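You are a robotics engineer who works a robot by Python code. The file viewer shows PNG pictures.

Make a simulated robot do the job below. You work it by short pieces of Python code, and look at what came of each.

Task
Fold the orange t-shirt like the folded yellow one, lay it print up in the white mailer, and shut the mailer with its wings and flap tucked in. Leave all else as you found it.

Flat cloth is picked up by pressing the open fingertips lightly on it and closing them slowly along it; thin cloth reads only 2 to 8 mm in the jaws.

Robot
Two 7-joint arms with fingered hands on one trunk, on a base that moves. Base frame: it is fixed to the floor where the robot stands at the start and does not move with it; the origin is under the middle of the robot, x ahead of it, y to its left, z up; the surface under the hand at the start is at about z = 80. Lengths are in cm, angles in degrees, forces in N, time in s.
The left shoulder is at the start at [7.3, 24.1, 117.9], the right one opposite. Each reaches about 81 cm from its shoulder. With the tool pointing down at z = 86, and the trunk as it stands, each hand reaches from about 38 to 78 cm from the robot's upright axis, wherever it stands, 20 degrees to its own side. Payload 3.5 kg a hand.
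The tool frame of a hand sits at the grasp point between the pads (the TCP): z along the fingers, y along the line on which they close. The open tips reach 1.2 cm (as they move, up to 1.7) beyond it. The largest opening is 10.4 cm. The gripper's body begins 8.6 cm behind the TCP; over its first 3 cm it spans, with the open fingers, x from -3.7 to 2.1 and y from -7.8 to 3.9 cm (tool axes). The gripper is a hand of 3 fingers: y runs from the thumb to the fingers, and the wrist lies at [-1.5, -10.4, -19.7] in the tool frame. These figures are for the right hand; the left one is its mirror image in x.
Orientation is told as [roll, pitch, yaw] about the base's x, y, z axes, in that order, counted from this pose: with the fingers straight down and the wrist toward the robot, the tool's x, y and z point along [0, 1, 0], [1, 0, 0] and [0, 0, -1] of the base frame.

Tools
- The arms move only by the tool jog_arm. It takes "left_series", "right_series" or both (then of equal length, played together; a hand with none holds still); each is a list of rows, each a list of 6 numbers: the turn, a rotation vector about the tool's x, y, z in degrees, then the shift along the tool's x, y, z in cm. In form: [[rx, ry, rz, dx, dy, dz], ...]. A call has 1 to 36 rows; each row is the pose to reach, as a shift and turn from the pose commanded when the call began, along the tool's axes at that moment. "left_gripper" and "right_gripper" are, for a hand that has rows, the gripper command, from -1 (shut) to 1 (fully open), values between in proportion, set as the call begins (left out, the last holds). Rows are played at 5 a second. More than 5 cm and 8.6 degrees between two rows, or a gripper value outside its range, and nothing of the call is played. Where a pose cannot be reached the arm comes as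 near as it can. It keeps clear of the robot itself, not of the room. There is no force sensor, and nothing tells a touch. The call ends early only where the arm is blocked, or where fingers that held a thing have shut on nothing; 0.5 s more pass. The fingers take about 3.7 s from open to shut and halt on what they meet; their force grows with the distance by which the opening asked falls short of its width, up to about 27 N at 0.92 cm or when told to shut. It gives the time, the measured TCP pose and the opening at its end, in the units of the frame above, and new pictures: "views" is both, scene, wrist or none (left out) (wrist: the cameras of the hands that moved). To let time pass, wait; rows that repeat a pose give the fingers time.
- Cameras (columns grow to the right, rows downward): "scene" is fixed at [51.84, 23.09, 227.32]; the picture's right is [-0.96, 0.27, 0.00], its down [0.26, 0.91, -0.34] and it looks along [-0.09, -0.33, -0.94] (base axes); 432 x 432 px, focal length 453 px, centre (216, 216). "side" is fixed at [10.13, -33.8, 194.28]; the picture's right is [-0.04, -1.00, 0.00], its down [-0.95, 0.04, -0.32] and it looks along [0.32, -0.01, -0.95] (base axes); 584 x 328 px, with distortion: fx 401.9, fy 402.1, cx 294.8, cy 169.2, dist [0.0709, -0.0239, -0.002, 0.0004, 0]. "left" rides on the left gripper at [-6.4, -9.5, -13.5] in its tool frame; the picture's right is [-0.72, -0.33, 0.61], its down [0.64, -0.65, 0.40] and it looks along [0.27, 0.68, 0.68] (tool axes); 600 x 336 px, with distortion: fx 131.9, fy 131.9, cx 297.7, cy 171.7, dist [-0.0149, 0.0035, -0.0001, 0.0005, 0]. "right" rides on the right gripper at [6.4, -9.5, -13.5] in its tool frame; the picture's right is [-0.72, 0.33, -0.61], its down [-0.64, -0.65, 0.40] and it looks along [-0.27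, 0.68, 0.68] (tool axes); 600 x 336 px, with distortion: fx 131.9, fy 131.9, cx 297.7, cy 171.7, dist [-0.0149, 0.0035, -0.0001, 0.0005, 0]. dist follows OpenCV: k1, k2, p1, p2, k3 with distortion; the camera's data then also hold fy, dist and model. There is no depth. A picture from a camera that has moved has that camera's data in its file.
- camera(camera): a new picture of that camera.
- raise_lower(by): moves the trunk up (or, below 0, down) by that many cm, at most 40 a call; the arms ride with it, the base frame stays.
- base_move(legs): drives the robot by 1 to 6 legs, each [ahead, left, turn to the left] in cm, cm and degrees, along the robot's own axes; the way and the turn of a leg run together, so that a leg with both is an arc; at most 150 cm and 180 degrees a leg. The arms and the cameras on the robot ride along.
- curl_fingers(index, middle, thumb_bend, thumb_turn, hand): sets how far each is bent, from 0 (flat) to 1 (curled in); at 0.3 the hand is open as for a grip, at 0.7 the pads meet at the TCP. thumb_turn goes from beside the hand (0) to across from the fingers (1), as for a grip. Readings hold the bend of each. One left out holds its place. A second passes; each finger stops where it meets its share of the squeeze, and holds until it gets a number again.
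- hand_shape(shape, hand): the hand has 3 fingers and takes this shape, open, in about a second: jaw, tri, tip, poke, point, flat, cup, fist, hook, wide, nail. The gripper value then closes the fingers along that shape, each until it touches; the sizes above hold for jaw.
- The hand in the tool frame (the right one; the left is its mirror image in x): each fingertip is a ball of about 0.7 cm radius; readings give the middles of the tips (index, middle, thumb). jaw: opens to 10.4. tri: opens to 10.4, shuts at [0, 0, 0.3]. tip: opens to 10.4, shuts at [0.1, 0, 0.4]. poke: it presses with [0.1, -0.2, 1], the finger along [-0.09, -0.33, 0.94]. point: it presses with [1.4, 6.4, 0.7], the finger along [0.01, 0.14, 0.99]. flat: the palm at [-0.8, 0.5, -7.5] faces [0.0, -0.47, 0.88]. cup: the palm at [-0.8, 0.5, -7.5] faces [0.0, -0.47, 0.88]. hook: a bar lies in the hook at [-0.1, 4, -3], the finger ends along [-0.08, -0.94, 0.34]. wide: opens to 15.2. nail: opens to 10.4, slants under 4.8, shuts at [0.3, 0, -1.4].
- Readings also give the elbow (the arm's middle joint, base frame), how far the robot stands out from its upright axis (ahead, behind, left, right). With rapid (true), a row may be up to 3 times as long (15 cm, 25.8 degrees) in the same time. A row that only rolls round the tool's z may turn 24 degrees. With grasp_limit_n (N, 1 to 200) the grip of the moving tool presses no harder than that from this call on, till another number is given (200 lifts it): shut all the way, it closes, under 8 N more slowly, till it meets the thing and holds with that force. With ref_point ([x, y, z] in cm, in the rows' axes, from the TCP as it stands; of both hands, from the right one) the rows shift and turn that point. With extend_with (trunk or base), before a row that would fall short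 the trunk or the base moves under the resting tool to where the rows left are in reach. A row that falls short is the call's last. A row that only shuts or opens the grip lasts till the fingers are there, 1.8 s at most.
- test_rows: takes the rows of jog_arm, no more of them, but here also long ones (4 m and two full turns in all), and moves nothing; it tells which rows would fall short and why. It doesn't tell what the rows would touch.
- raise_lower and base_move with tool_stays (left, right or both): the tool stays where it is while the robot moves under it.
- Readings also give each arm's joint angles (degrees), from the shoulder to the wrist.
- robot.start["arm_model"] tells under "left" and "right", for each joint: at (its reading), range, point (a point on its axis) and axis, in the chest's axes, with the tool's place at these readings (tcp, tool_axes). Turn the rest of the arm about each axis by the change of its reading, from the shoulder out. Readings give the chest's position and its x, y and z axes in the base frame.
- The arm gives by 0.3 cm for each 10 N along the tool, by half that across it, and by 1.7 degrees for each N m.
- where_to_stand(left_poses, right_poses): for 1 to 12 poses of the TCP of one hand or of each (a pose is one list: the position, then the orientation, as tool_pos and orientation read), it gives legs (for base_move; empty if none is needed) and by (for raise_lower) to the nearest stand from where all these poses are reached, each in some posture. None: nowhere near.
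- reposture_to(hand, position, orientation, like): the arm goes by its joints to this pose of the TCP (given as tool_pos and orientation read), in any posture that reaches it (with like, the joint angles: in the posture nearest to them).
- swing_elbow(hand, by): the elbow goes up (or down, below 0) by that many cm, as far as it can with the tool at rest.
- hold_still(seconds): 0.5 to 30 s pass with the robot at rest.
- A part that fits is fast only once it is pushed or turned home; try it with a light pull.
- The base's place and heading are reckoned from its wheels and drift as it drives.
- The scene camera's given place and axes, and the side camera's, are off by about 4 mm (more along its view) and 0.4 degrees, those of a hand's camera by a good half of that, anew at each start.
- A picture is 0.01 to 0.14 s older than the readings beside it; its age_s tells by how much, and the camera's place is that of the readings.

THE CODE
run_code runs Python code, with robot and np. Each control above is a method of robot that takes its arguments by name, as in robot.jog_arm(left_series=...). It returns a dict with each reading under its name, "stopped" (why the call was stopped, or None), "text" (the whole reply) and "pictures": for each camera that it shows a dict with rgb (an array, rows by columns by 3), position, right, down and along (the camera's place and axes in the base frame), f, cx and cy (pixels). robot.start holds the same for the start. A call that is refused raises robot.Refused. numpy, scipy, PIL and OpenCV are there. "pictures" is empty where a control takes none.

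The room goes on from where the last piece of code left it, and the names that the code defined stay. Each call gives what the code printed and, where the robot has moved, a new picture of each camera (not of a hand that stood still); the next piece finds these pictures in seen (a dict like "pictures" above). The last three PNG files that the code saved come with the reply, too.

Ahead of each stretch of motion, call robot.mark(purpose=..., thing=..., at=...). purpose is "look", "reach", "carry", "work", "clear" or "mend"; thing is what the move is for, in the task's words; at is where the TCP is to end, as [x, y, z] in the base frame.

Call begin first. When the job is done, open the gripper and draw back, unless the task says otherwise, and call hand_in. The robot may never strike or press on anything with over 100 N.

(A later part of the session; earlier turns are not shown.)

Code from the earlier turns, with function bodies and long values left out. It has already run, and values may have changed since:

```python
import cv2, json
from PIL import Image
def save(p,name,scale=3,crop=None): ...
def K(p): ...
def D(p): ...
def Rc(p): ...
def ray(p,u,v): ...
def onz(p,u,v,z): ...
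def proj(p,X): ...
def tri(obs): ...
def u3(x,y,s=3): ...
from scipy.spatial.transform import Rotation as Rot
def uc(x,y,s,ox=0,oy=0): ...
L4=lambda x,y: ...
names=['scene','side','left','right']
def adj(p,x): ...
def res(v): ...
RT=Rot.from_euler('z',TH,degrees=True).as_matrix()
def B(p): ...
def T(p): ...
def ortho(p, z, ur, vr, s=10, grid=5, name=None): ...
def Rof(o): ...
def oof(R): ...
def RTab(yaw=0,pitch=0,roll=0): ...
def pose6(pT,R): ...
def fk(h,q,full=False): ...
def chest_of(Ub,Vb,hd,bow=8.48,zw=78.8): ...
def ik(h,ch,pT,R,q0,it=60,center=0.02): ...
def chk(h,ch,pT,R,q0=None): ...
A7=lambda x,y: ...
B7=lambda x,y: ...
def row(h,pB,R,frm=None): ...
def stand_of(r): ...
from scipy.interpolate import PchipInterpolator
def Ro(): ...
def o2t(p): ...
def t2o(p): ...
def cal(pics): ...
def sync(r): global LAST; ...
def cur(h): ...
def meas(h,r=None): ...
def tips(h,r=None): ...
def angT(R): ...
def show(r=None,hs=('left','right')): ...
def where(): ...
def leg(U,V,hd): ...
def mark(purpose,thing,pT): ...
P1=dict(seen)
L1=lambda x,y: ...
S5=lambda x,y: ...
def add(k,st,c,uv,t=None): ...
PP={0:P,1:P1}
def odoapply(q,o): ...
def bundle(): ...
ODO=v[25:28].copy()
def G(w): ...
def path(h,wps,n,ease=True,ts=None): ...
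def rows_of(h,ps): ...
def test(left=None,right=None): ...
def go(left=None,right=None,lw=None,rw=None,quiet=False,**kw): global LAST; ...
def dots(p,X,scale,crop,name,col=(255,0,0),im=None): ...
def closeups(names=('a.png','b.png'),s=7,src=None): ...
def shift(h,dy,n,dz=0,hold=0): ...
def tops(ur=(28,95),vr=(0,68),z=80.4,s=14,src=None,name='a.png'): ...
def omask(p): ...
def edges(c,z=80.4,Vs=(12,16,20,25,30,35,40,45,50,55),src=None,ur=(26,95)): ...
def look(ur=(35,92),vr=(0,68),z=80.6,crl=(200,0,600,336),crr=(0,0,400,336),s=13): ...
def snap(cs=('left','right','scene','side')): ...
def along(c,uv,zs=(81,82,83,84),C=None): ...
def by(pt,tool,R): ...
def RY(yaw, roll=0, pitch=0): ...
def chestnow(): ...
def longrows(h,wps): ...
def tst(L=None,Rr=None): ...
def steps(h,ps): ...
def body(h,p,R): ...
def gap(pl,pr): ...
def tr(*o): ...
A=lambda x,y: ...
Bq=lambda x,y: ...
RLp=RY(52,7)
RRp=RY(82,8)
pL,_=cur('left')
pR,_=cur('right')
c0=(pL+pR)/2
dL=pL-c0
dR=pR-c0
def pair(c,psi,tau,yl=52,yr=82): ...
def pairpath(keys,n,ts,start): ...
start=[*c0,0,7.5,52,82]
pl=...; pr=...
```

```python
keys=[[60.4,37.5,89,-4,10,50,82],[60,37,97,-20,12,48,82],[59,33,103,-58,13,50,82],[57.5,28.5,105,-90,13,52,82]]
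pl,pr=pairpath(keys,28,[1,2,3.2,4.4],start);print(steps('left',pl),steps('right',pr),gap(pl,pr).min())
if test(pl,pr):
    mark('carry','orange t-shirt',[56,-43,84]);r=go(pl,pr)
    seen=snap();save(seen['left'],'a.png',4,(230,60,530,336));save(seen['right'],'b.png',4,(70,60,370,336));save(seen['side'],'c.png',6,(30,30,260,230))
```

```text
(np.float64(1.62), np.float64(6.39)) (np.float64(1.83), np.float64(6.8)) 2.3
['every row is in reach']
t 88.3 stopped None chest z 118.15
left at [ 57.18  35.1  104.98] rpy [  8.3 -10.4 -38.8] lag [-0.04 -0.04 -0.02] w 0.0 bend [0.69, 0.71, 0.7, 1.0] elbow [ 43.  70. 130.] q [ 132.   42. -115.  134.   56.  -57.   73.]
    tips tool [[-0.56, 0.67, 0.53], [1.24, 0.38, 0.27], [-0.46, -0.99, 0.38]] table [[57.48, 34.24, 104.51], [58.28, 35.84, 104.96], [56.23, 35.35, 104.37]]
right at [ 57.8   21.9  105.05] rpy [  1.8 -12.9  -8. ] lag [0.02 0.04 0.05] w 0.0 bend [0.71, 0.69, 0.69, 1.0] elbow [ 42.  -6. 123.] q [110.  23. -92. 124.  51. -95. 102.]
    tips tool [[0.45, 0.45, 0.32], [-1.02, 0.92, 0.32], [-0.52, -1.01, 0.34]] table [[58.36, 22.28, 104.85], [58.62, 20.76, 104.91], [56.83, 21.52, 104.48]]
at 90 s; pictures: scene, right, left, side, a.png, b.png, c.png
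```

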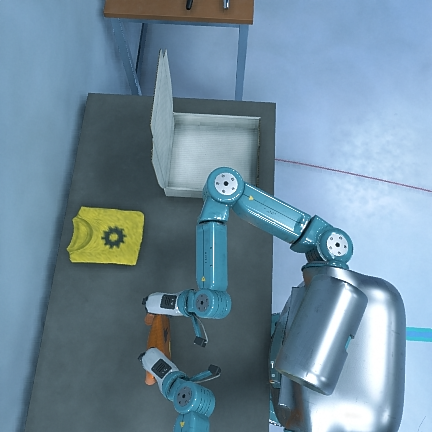

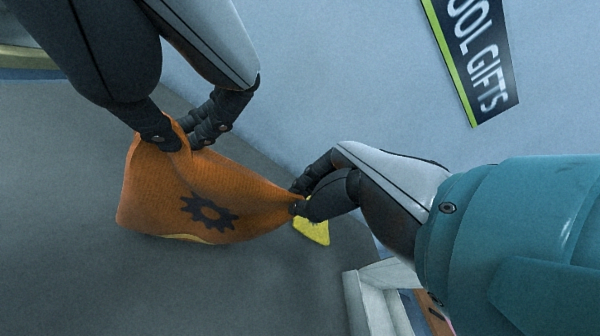

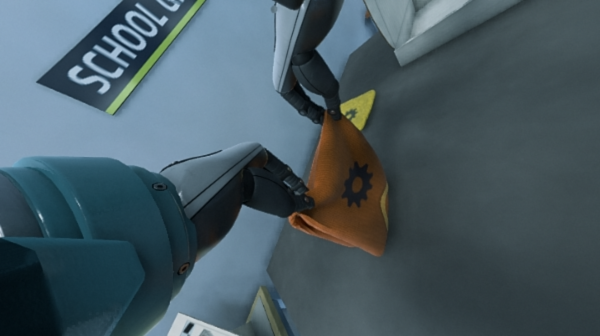

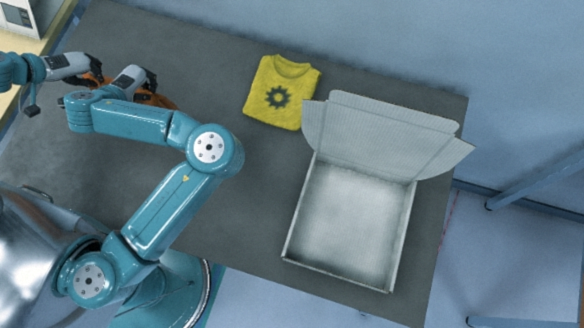

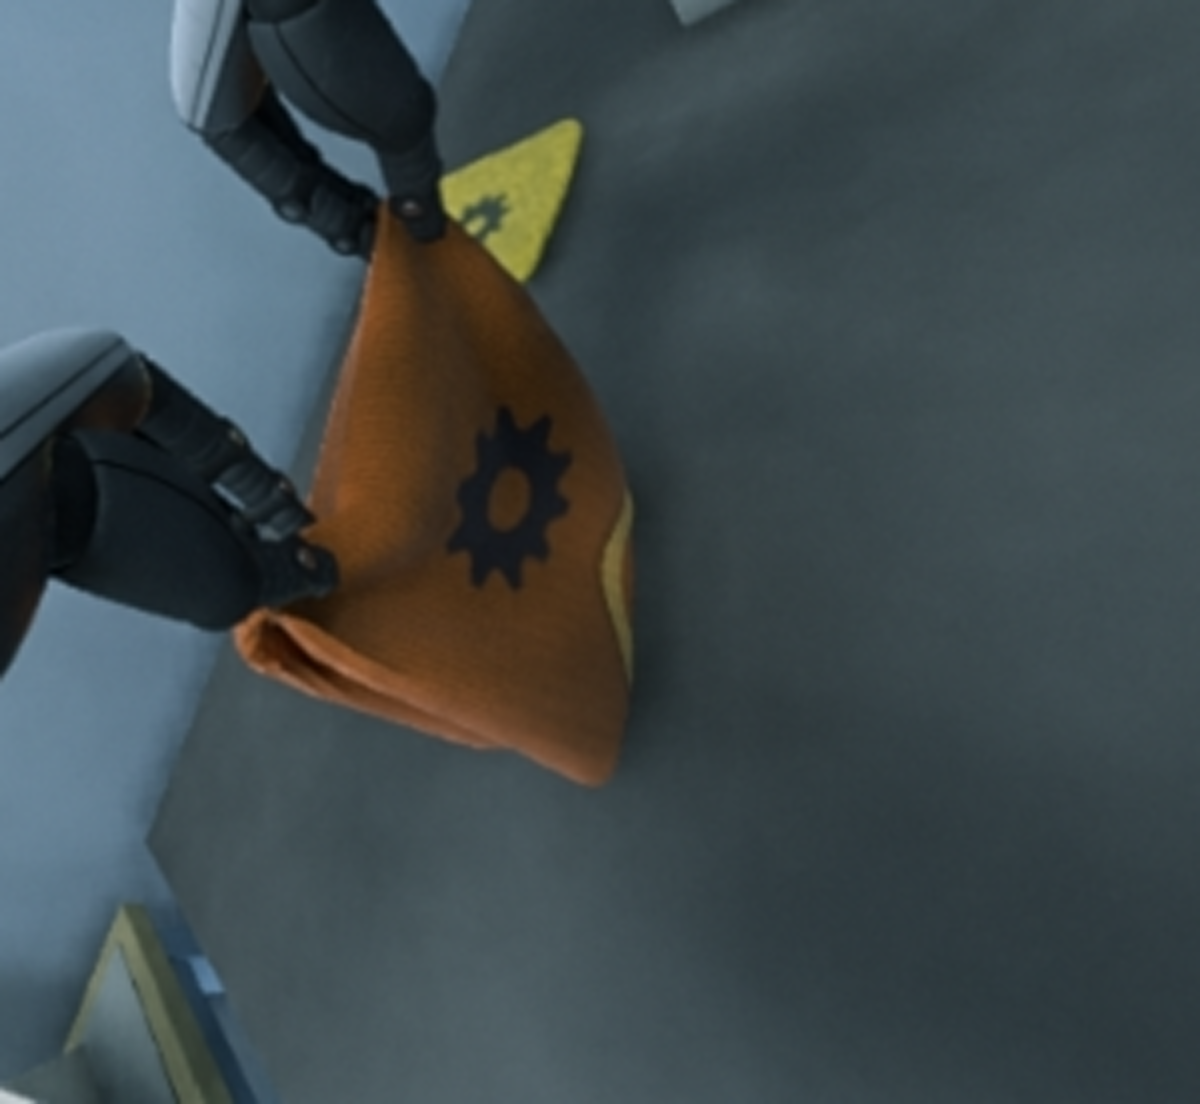

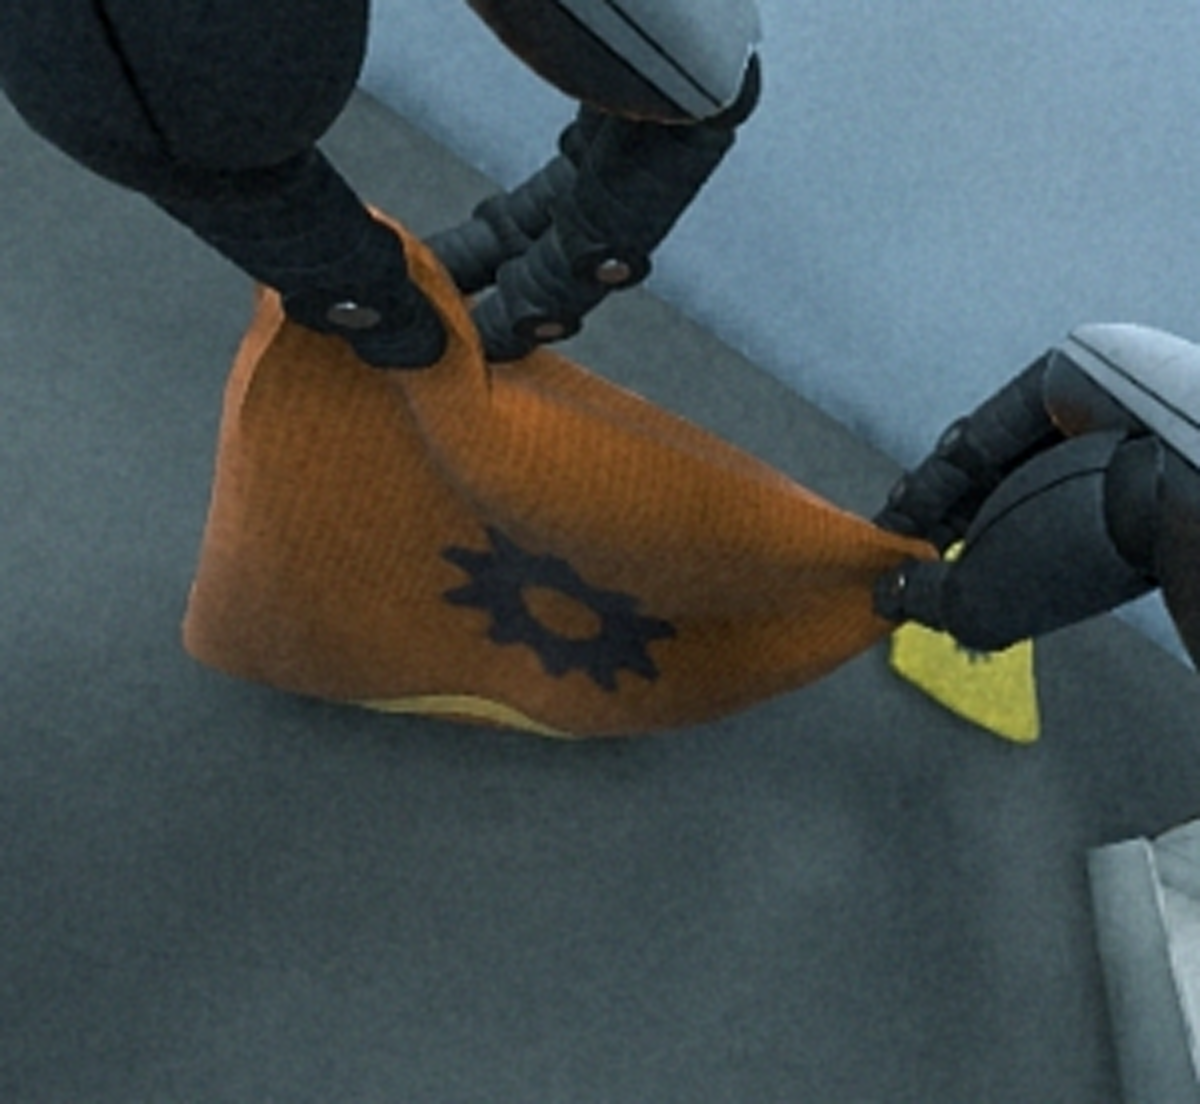

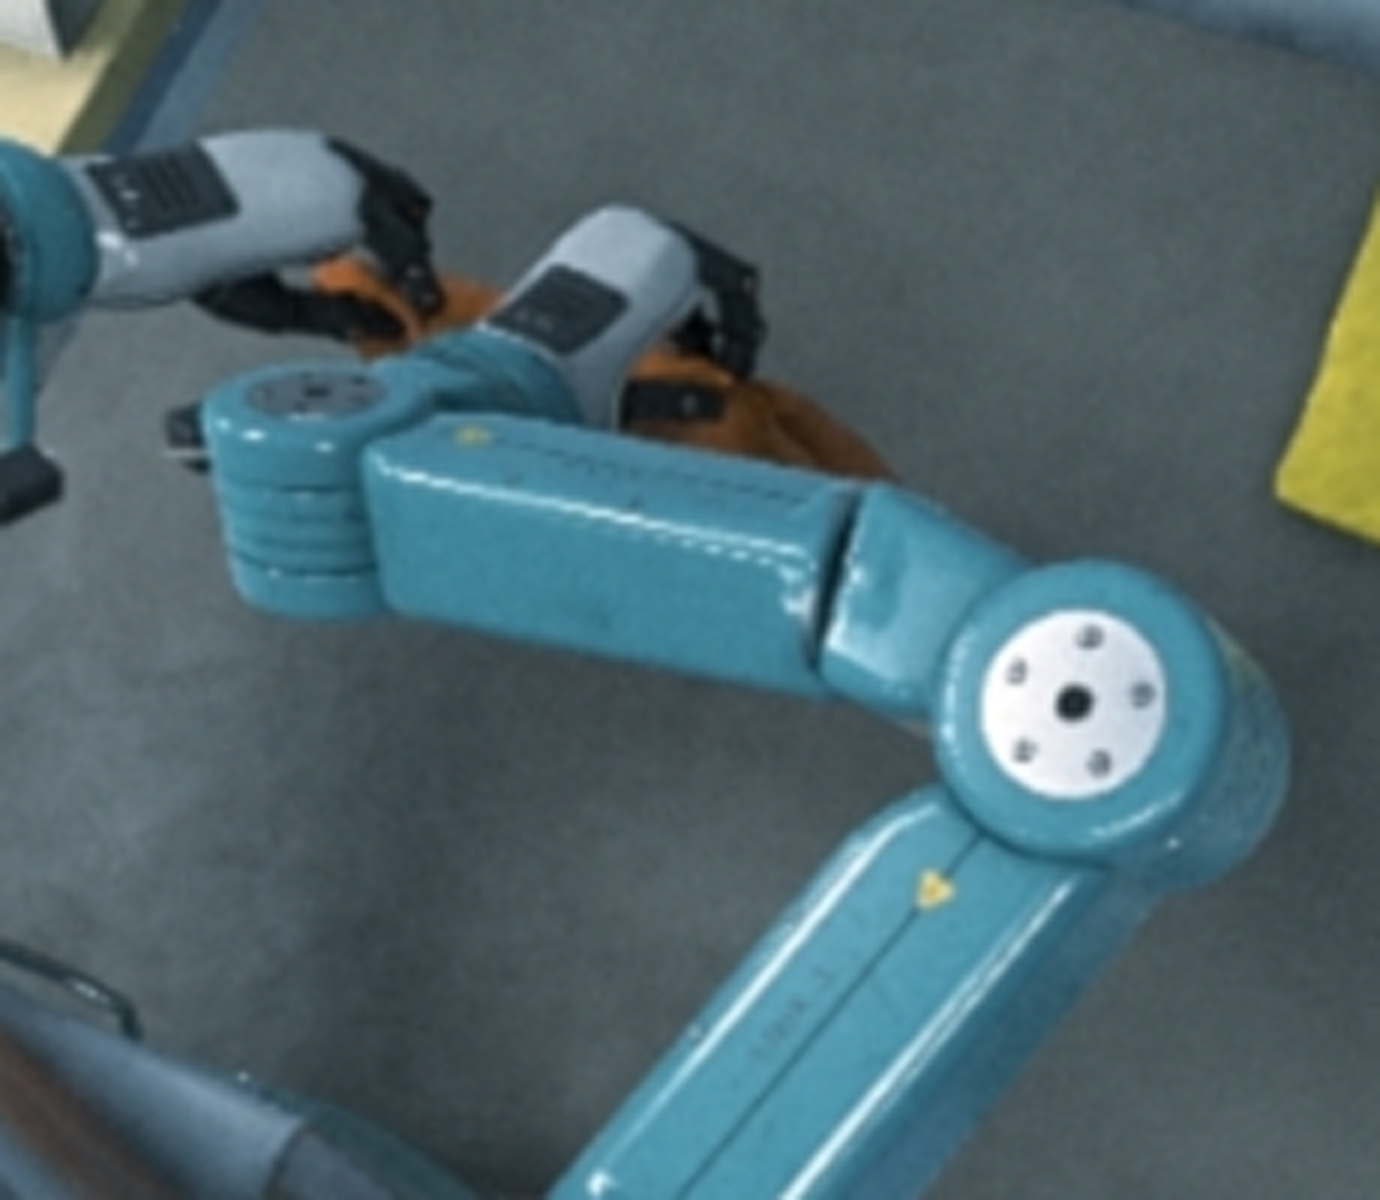

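```python
r=robot.raise_lower(by=11);sync(r);show();print(r['chest position'],r['chest axes'],r['trunk travel left (down, up)'],where())
seen=snap();save(seen['left'],'a.png',4,(230,60,530,336));save(seen['right'],'b.png',4,(70,60,370,336));save(seen['scene'],'c.png',6,(90,250,260,432))
```

```text
t 94.9 stopped None chest z 129.18
left at [ 57.23  35.16 115.9 ] rpy [  8.3 -10.3 -38.7] lag [0. 0. 0.] w 0.0 bend [0.69, 0.71, 0.7, 1.0] elbow [ 43.  70. 128.] q [ 89.  43. -75. 128.  53. -78.  51.]
    tips tool [[-0.56, 0.67, 0.53], [1.24, 0.38, 0.27], [-0.46, -0.99, 0.38]] table [[57.53, 34.31, 115.42], [58.33, 35.9, 115.88], [56.28, 35.41, 115.29]]
right at [ 57.86  21.88 115.92] rpy [  1.8 -13.1  -8.1] lag [0. 0. 0.] w 0.0 bend [0.71, 0.69, 0.69, 1.0] elbow [ 40.  -4. 121.] q [  76.   18.  -65.  119.   30. -110.   76.]
    tips tool [[0.53, 0.39, 0.31], [-1.02, 0.92, 0.32], [-0.52, -1.01, 0.34]] table [[58.38, 22.35, 115.72], [58.68, 20.74, 115.79], [56.89, 21.5, 115.34]]
[22.51, 23.8, 129.18] [[0.8924, -0.4458, -0.0695], [0.4469, 0.8946, 0.0], [0.0622, -0.0311, 0.9976]] [-38.6, 36.8] (array([10.51, 30.73]), np.float64(-6.347979740171677))
at 97 s; pictures: scene, right, left, side, a.png, b.png, c.png
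```

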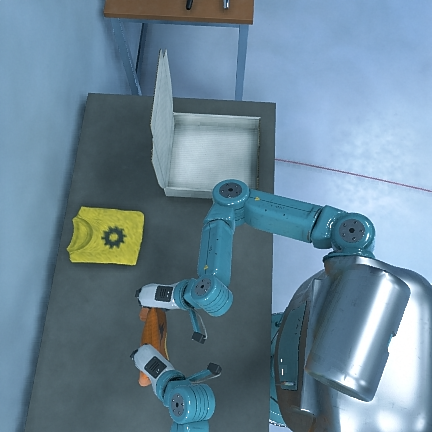

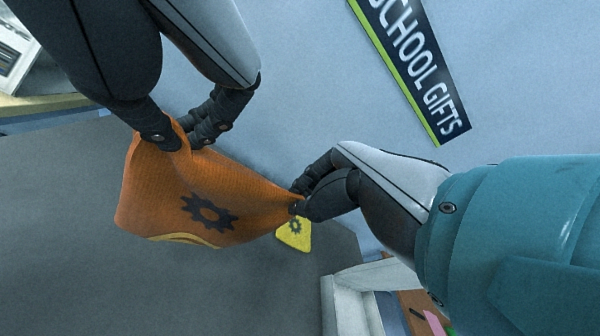

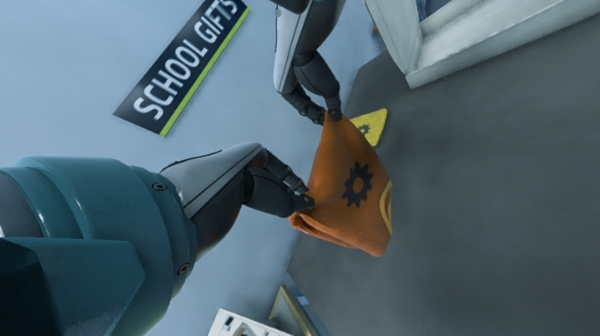

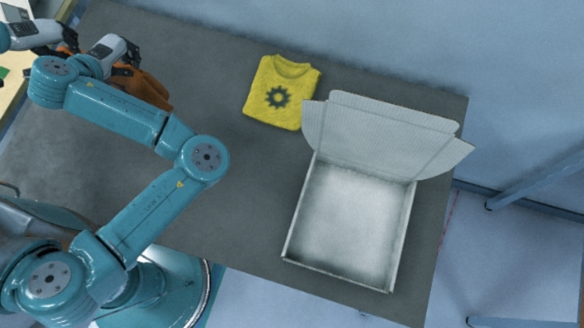

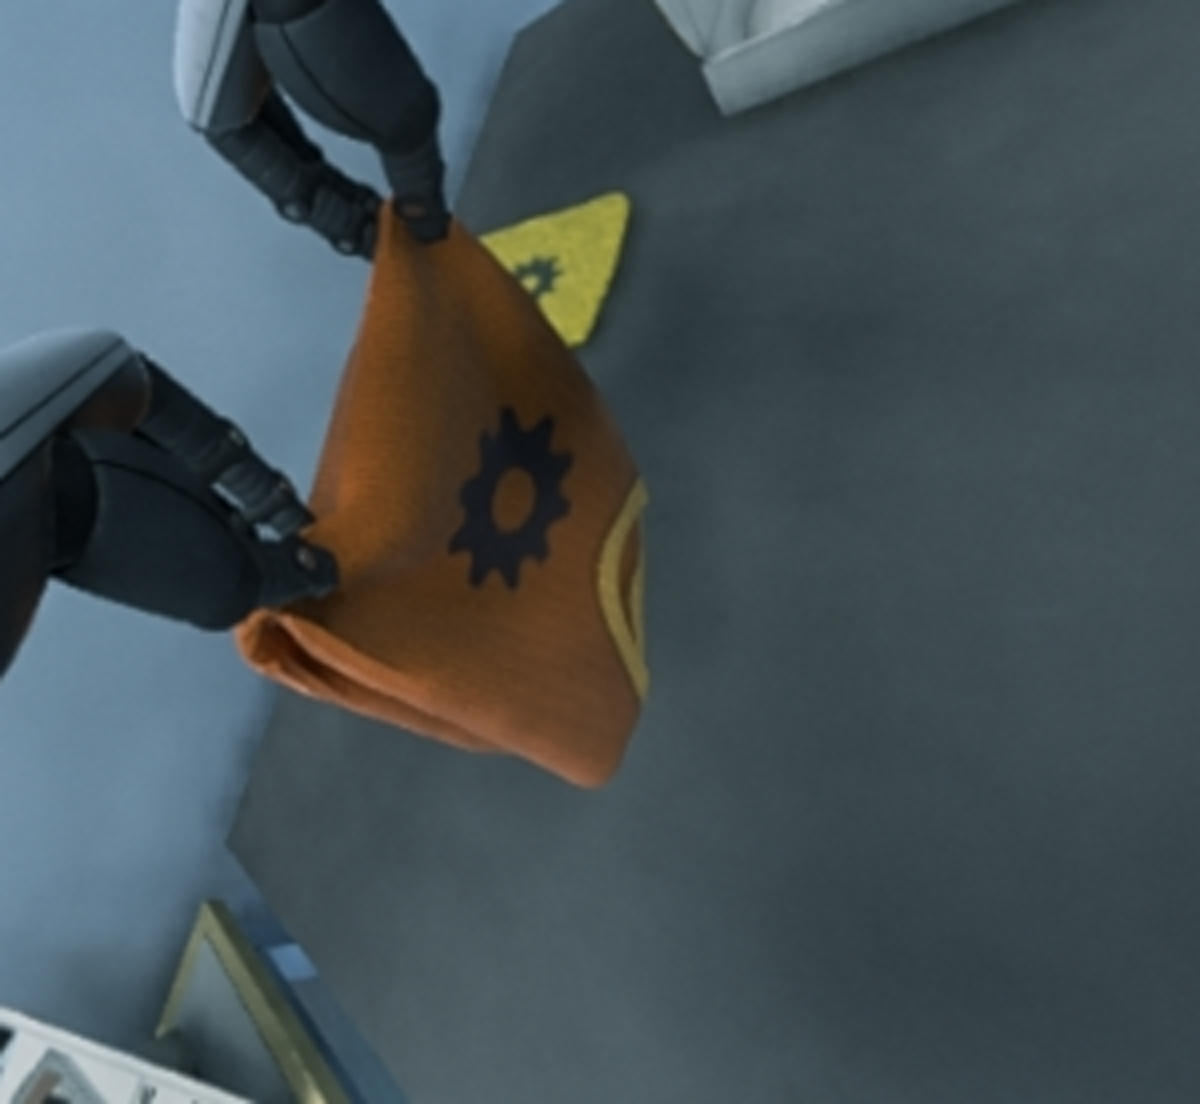

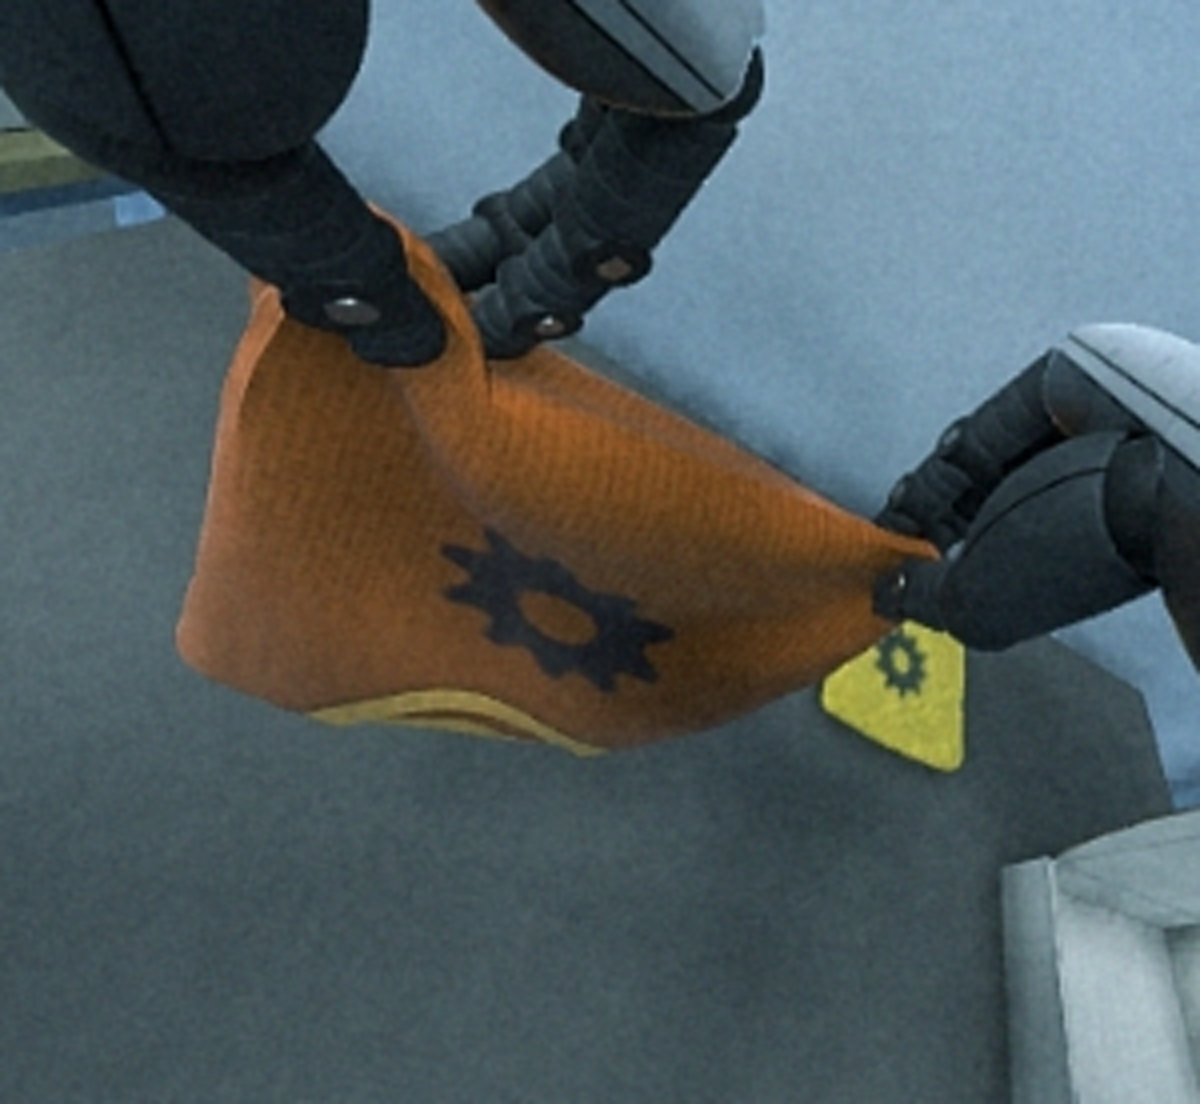

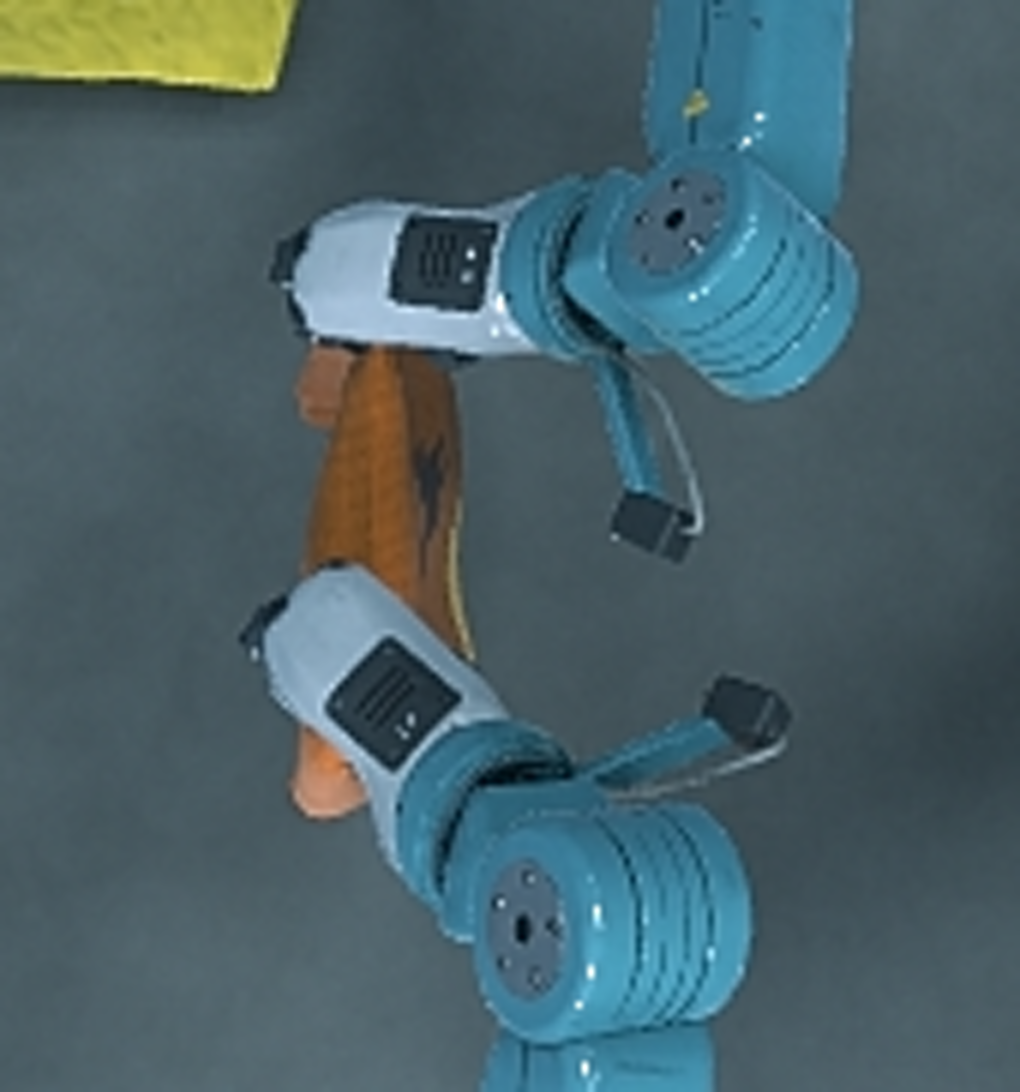

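```python
C=cal(seen);A=lambda x,y:uc(x,y,4,230,60);Bq=lambda x,y:uc(x,y,4,70,60)
print('gear',tr(('left',A(515,500)),('right',Bq(556,617))))
print('collar R',tr(('left',A(648,492)),('right',Bq(590,756))))
print('collar L',tr(('left',A(648,692)),('right',Bq(312,720))))
print('shoulder L',tr(('left',A(600,785)),('right',Bq(182,655))))
lg=leg(-3,-36.5,0);print(lg)
mark('carry','orange t-shirt',[56,-43,84])
r=robot.base_move(legs=[lg]);sync(r);show();print(where())
seen=snap();save(seen['left'],'a.png',3.5,(180,0,600,336));save(seen['right'],'b.png',3.5,(0,0,420,336))
```

```text
gear (array([ 56.29,  29.23, 106.11]), [0.03, 0.03])
collar R (array([56.17, 24.03, 94.36]), [0.07, 0.07])
collar L (array([54.31, 34.58, 93.95]), [0.03, 0.03])
shoulder L (array([55.13, 39.55, 94.27]), [0.23, 0.23])
[-9.767658533968458, -67.91092440597224, 6.347979740171677]
t 101.4 stopped None chest z 129.19
left at [ 43.   -25.26 115.99] rpy [  8.2 -10.3 -32.2] lag [0. 0. 0.] w 0.0 bend [0.69, 0.71, 0.7, 1.0] elbow [ 25.   8. 128.] q [ 90.  43. -75. 128.  53. -78.  51.]
    tips tool [[-0.56, 0.67, 0.53], [1.24, 0.38, 0.27], [-0.46, -0.99, 0.38]] table [[43.39, -26.08, 115.52], [44.0, -24.4, 115.97], [42.03, -25.12, 115.38]]
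right at [ 45.16 -38.34 115.97] rpy [  1.9 -13.1  -1.6] lag [0. 0. 0.] w 0.0 bend [0.71, 0.69, 0.69, 1.0] elbow [ 30. -66. 121.] q [  76.   18.  -65.  119.   30. -110.   76.]
    tips tool [[0.53, 0.39, 0.31], [-1.02, 0.92, 0.32], [-0.52, -1.01, 0.34]] table [[45.62, -37.82, 115.77], [46.11, -39.38, 115.83], [44.24, -38.83, 115.39]]
(array([ -3.27, -34.84]), np.float64(0.15202025982832268))
at 103 s; pictures: scene, right, left, side, a.png, b.png
```

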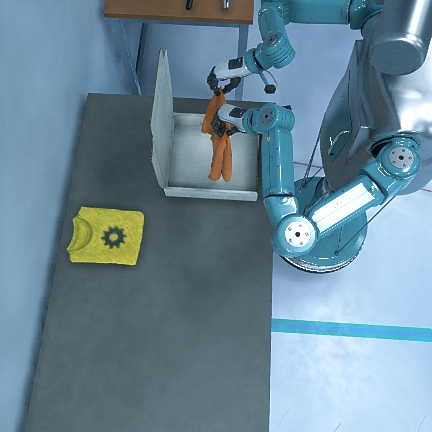

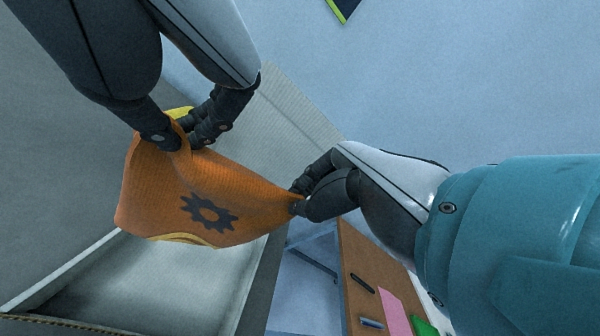

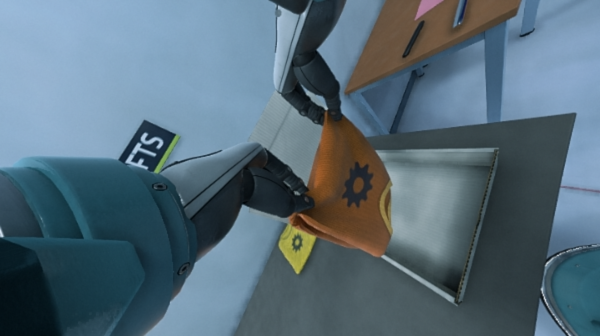

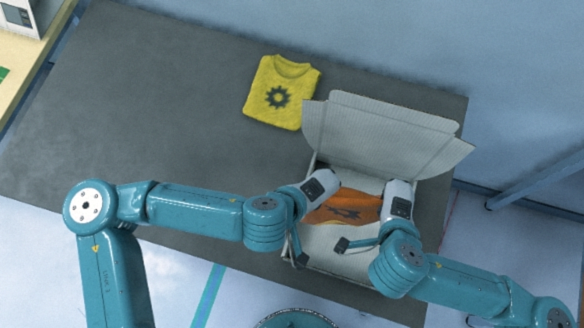

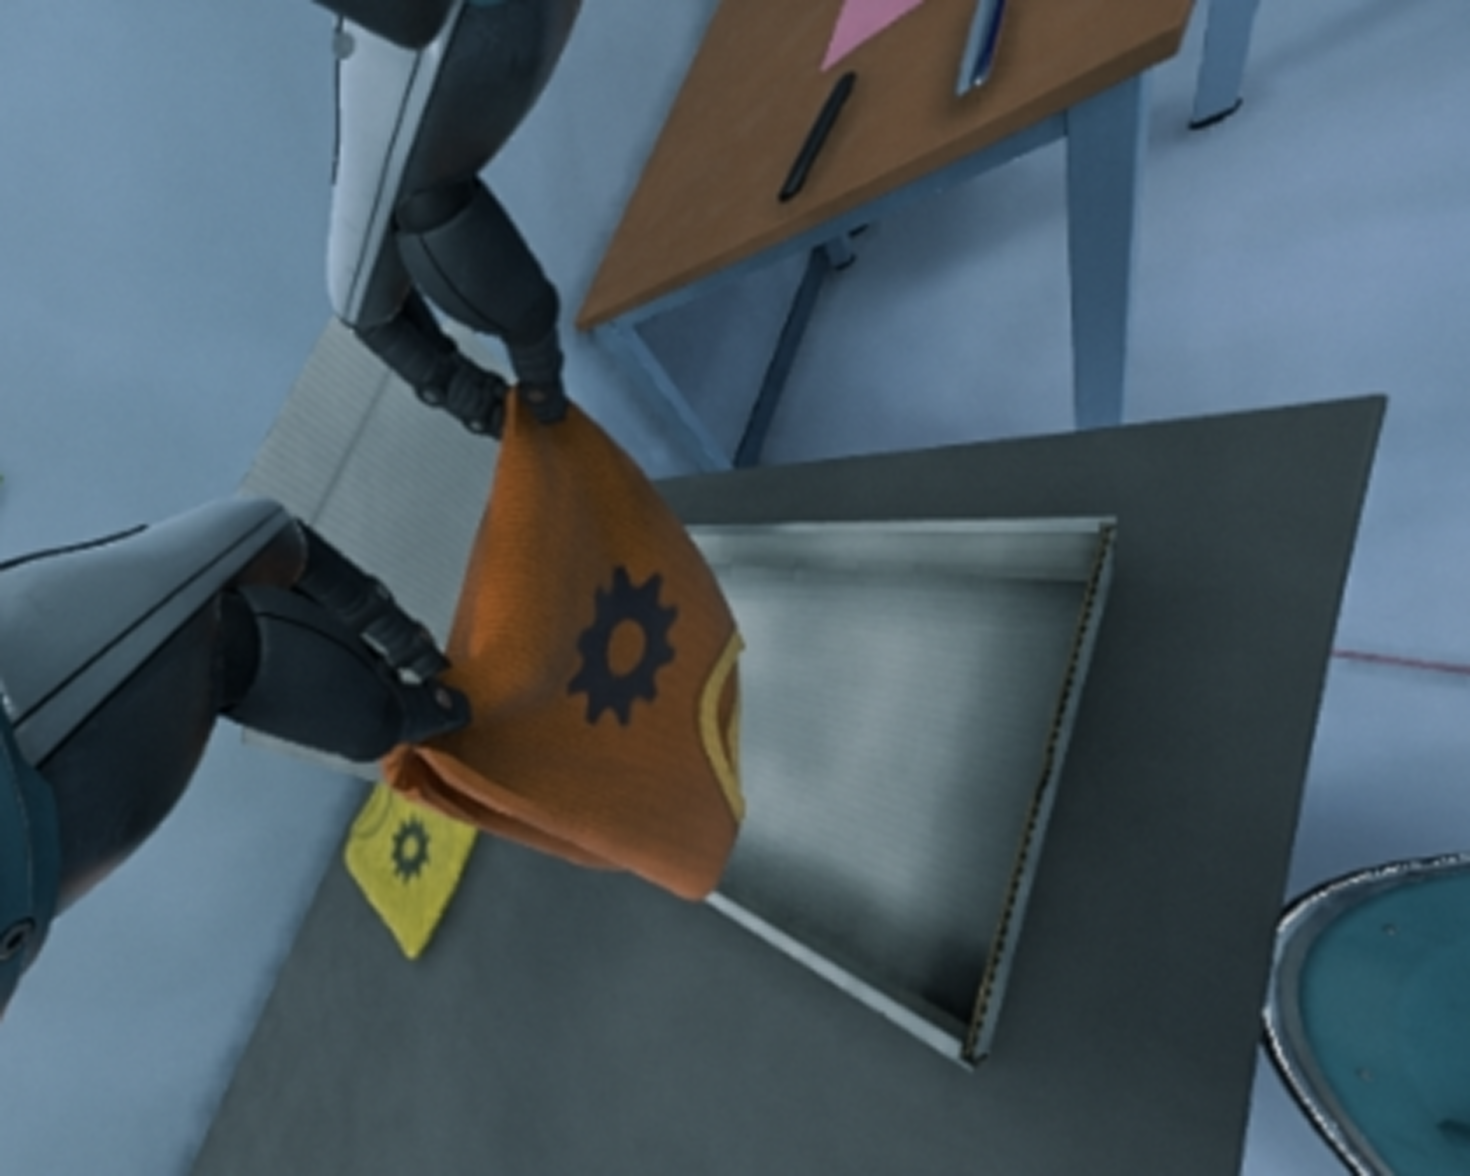

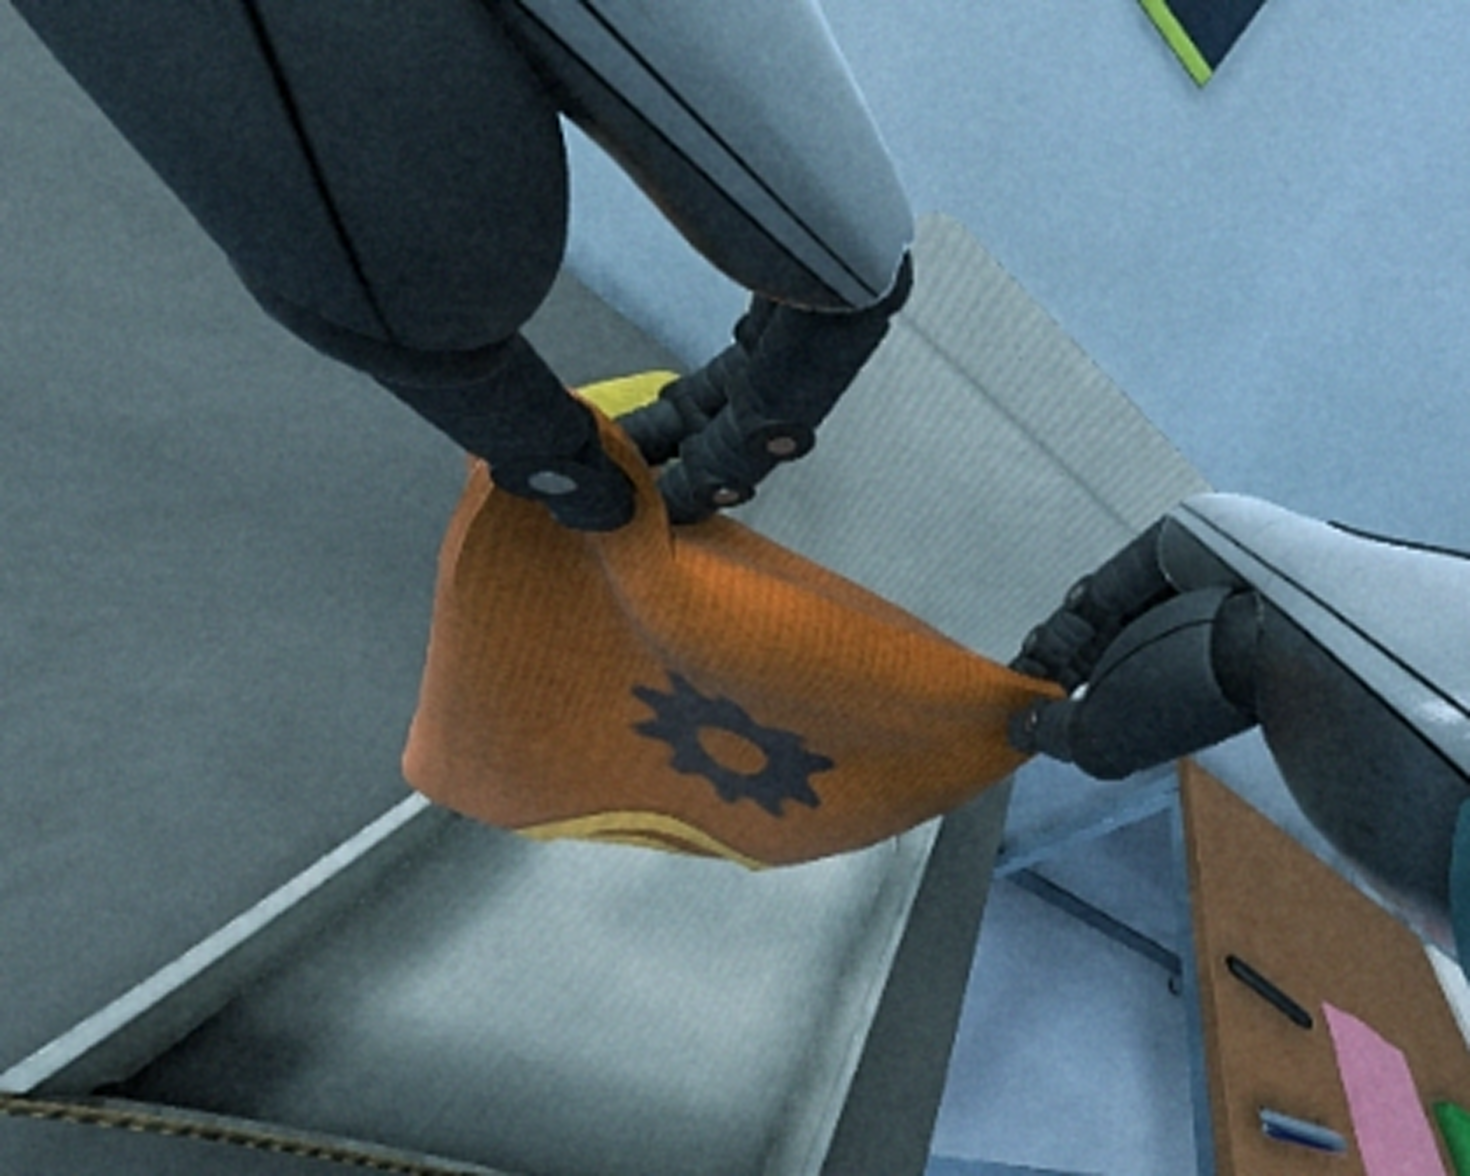

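```python
PP[2]=dict(seen);A=lambda x,y:uc(x,y,3.5,180,0)
add('tnr',2,'left',A(1387,395));add('bfr',2,'left',A(1116,517));add('bfl',2,'left',A(971,1072));add('gear',2,'left',A(409,848))
v,LM=bundle()
CAL={c:v[6*i:6*i+6].copy() for i,c in enumerate(names)};old=ODO.copy();ODO=v[28:31].copy();print(old,ODO,where());show()
def plane(p,o,a,b,ar,br,s=20,grid=2,name=None):
    As=np.arange(ar[1],ar[0],-1/s);Bs=np.arange(br[1],br[0],-1/s);Aa,Bb=np.meshgrid(As,Bs)
    X=np.array(o)+Aa.reshape(-1,1)*np.array(a)+Bb.reshape(-1,1)*np.array(b)
    uv=proj(p,B(X)).astype(np.float32).reshape(len(Bs),len(As),2);im=cv2.remap(np.ascontiguousarray(p['rgb']),uv[...,0],uv[...,1],cv2.INTER_CUBIC);ov=im.copy()
    for t in np.arange(np.ceil(ar[0]/grid)*grid,ar[1],grid): x=int((ar[1]-t)*s);cv2.line(ov,(x,0),(x,im.shape[0]),(255,255,255),1);cv2.putText(im,'%g'%t,(x-10,12),0,.4,(255,255,0),1)
    for t in np.arange(np.ceil(br[0]/grid)*grid,br[1],grid): y=int((br[1]-t)*s);cv2.line(ov,(0,y),(im.shape[1],y),(255,255,255),1);cv2.putText(im,'%g'%t,(2,y+4),0,.4,(255,255,0),1)
    im=cv2.addWeighted(im,.8,ov,.2,0)
    if name: Image.fromarray(im).save(name)
    return im
r1=odoapply(adj(P1['right'],CAL['right']),v[25:28])
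a=plane(r1,[62.65,0,0],[0,1,0],[0,0,1],(-58,-14),(78,126),20);b=plane(adj(P1['side'],CAL['side']),[62.65,0,0],[0,1,0],[0,0,1],(-58,-14),(78,126),20)
Image.fromarray(np.hstack([a,b])).save('a.png')
ortho(cal(seen)['left'],86.5,(28,50),(-54,-18),35,grid=2,name='b.png')
```

```text
hemfar [78.25 10.01 80.25] [1.1, 0.2, 0.5, 0.6, 0.4, 0.3]
hemnear [42.07 10.02 80.15] [0.6, 0.3, 0.7, 0.6, 0.8]
fsl [82.19 37.82 80.3 ] [0.5, 0.3, 0.7, 0.4]
fst [88.5  48.01 80.24] [0.6, 0.4, 0.6]
nsl [38.07 37.77 80.2 ] [0.4, 0.6, 0.7, 0.4]
nst [31.87 47.93 80.09] [0.5, 0.0, 0.6]
tfr [ 97.08 -61.91  79.81] [0.0, 0.0]
gear [78.75 -4.54 81.29] [0.6, 0.3, 0.2, 0.8, 0.5, 0.5, 0.7]
bfl [ 31.28 -21.37  87.  ] [0.7, 1.2, 0.2, 0.1, 0.4]
bbl [ 62.68 -21.39  86.59] [1.2, 0.4, 0.9, 0.3]
bbr [ 62.66 -51.09  86.37] [0.0, 0.0]
npit [41.7  38.95 80.35] [0.5, 1.3]
nsh [44.52 55.34 80.19] [0.5, 0.8]
fpit [78.57 39.13 80.13] [0.6, 0.6]
tnr [ 25.18 -62.11  79.82] [0.2, 0.1, 0.1]
wingL [ 62.71 -17.14 114.94] [0.2, 0.3, 0.7]
wingR [ 62.56 -55.14 115.07] [0.3, 0.3, 0.3]
lidL [ 62.72 -22.5  117.54] [0.4, 0.5]
lidR [ 62.75 -49.91 117.65] [0.3, 0.2, 0.2]
bfr [ 31.31 -51.18  86.44] [0.2, 0.1, 0.9, 0.3]
38.222581512502316 [[ 0.06  0.14  0.38 -0.37  0.14 -0.09]
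 [ 0.28  0.07 -0.35 -0.09  0.3   0.25]
 [-0.09 -0.09 -0.12  0.16 -0.16  0.06]
 [-0.08  0.03  0.04  0.13  0.07 -0.18]] zt 79.81396187632132 0.28436736302294535 odo [ 0.3   0.3   0.8   0.38 -0.77 -0.01]
[0.28 0.37 0.75] [ 0.38 -0.77 -0.01] (array([ -3.26, -35.83]), np.float64(-0.6140467511142447))
t 101.4 stopped None chest z 129.19
left at [ 43.13 -26.87 115.99] rpy [  8.2 -10.3 -33. ] lag [0. 0. 0.] w 0.0 bend [0.69, 0.71, 0.7, 1.0] elbow [ 26.   7. 128.] q [ 90.  43. -75. 128.  53. -78.  51.]
    tips tool [[-0.56, 0.67, 0.53], [1.24, 0.38, 0.27], [-0.46, -0.99, 0.38]] table [[43.51, -27.69, 115.52], [44.15, -26.02, 115.97], [42.16, -26.72, 115.38]]
right at [ 45.11 -39.98 115.97] rpy [  1.9 -13.1  -2.4] lag [0. 0. 0.] w 0.0 bend [0.71, 0.69, 0.69, 1.0] elbow [ 30. -67. 121.] q [  76.   18.  -65.  119.   30. -110.   76.]
    tips tool [[0.53, 0.39, 0.31], [-1.02, 0.92, 0.32], [-0.52, -1.01, 0.34]] table [[45.58, -39.46, 115.77], [46.05, -41.03, 115.83], [44.19, -40.45, 115.39]]
at 103 s; pictures: a.png, b.png
```

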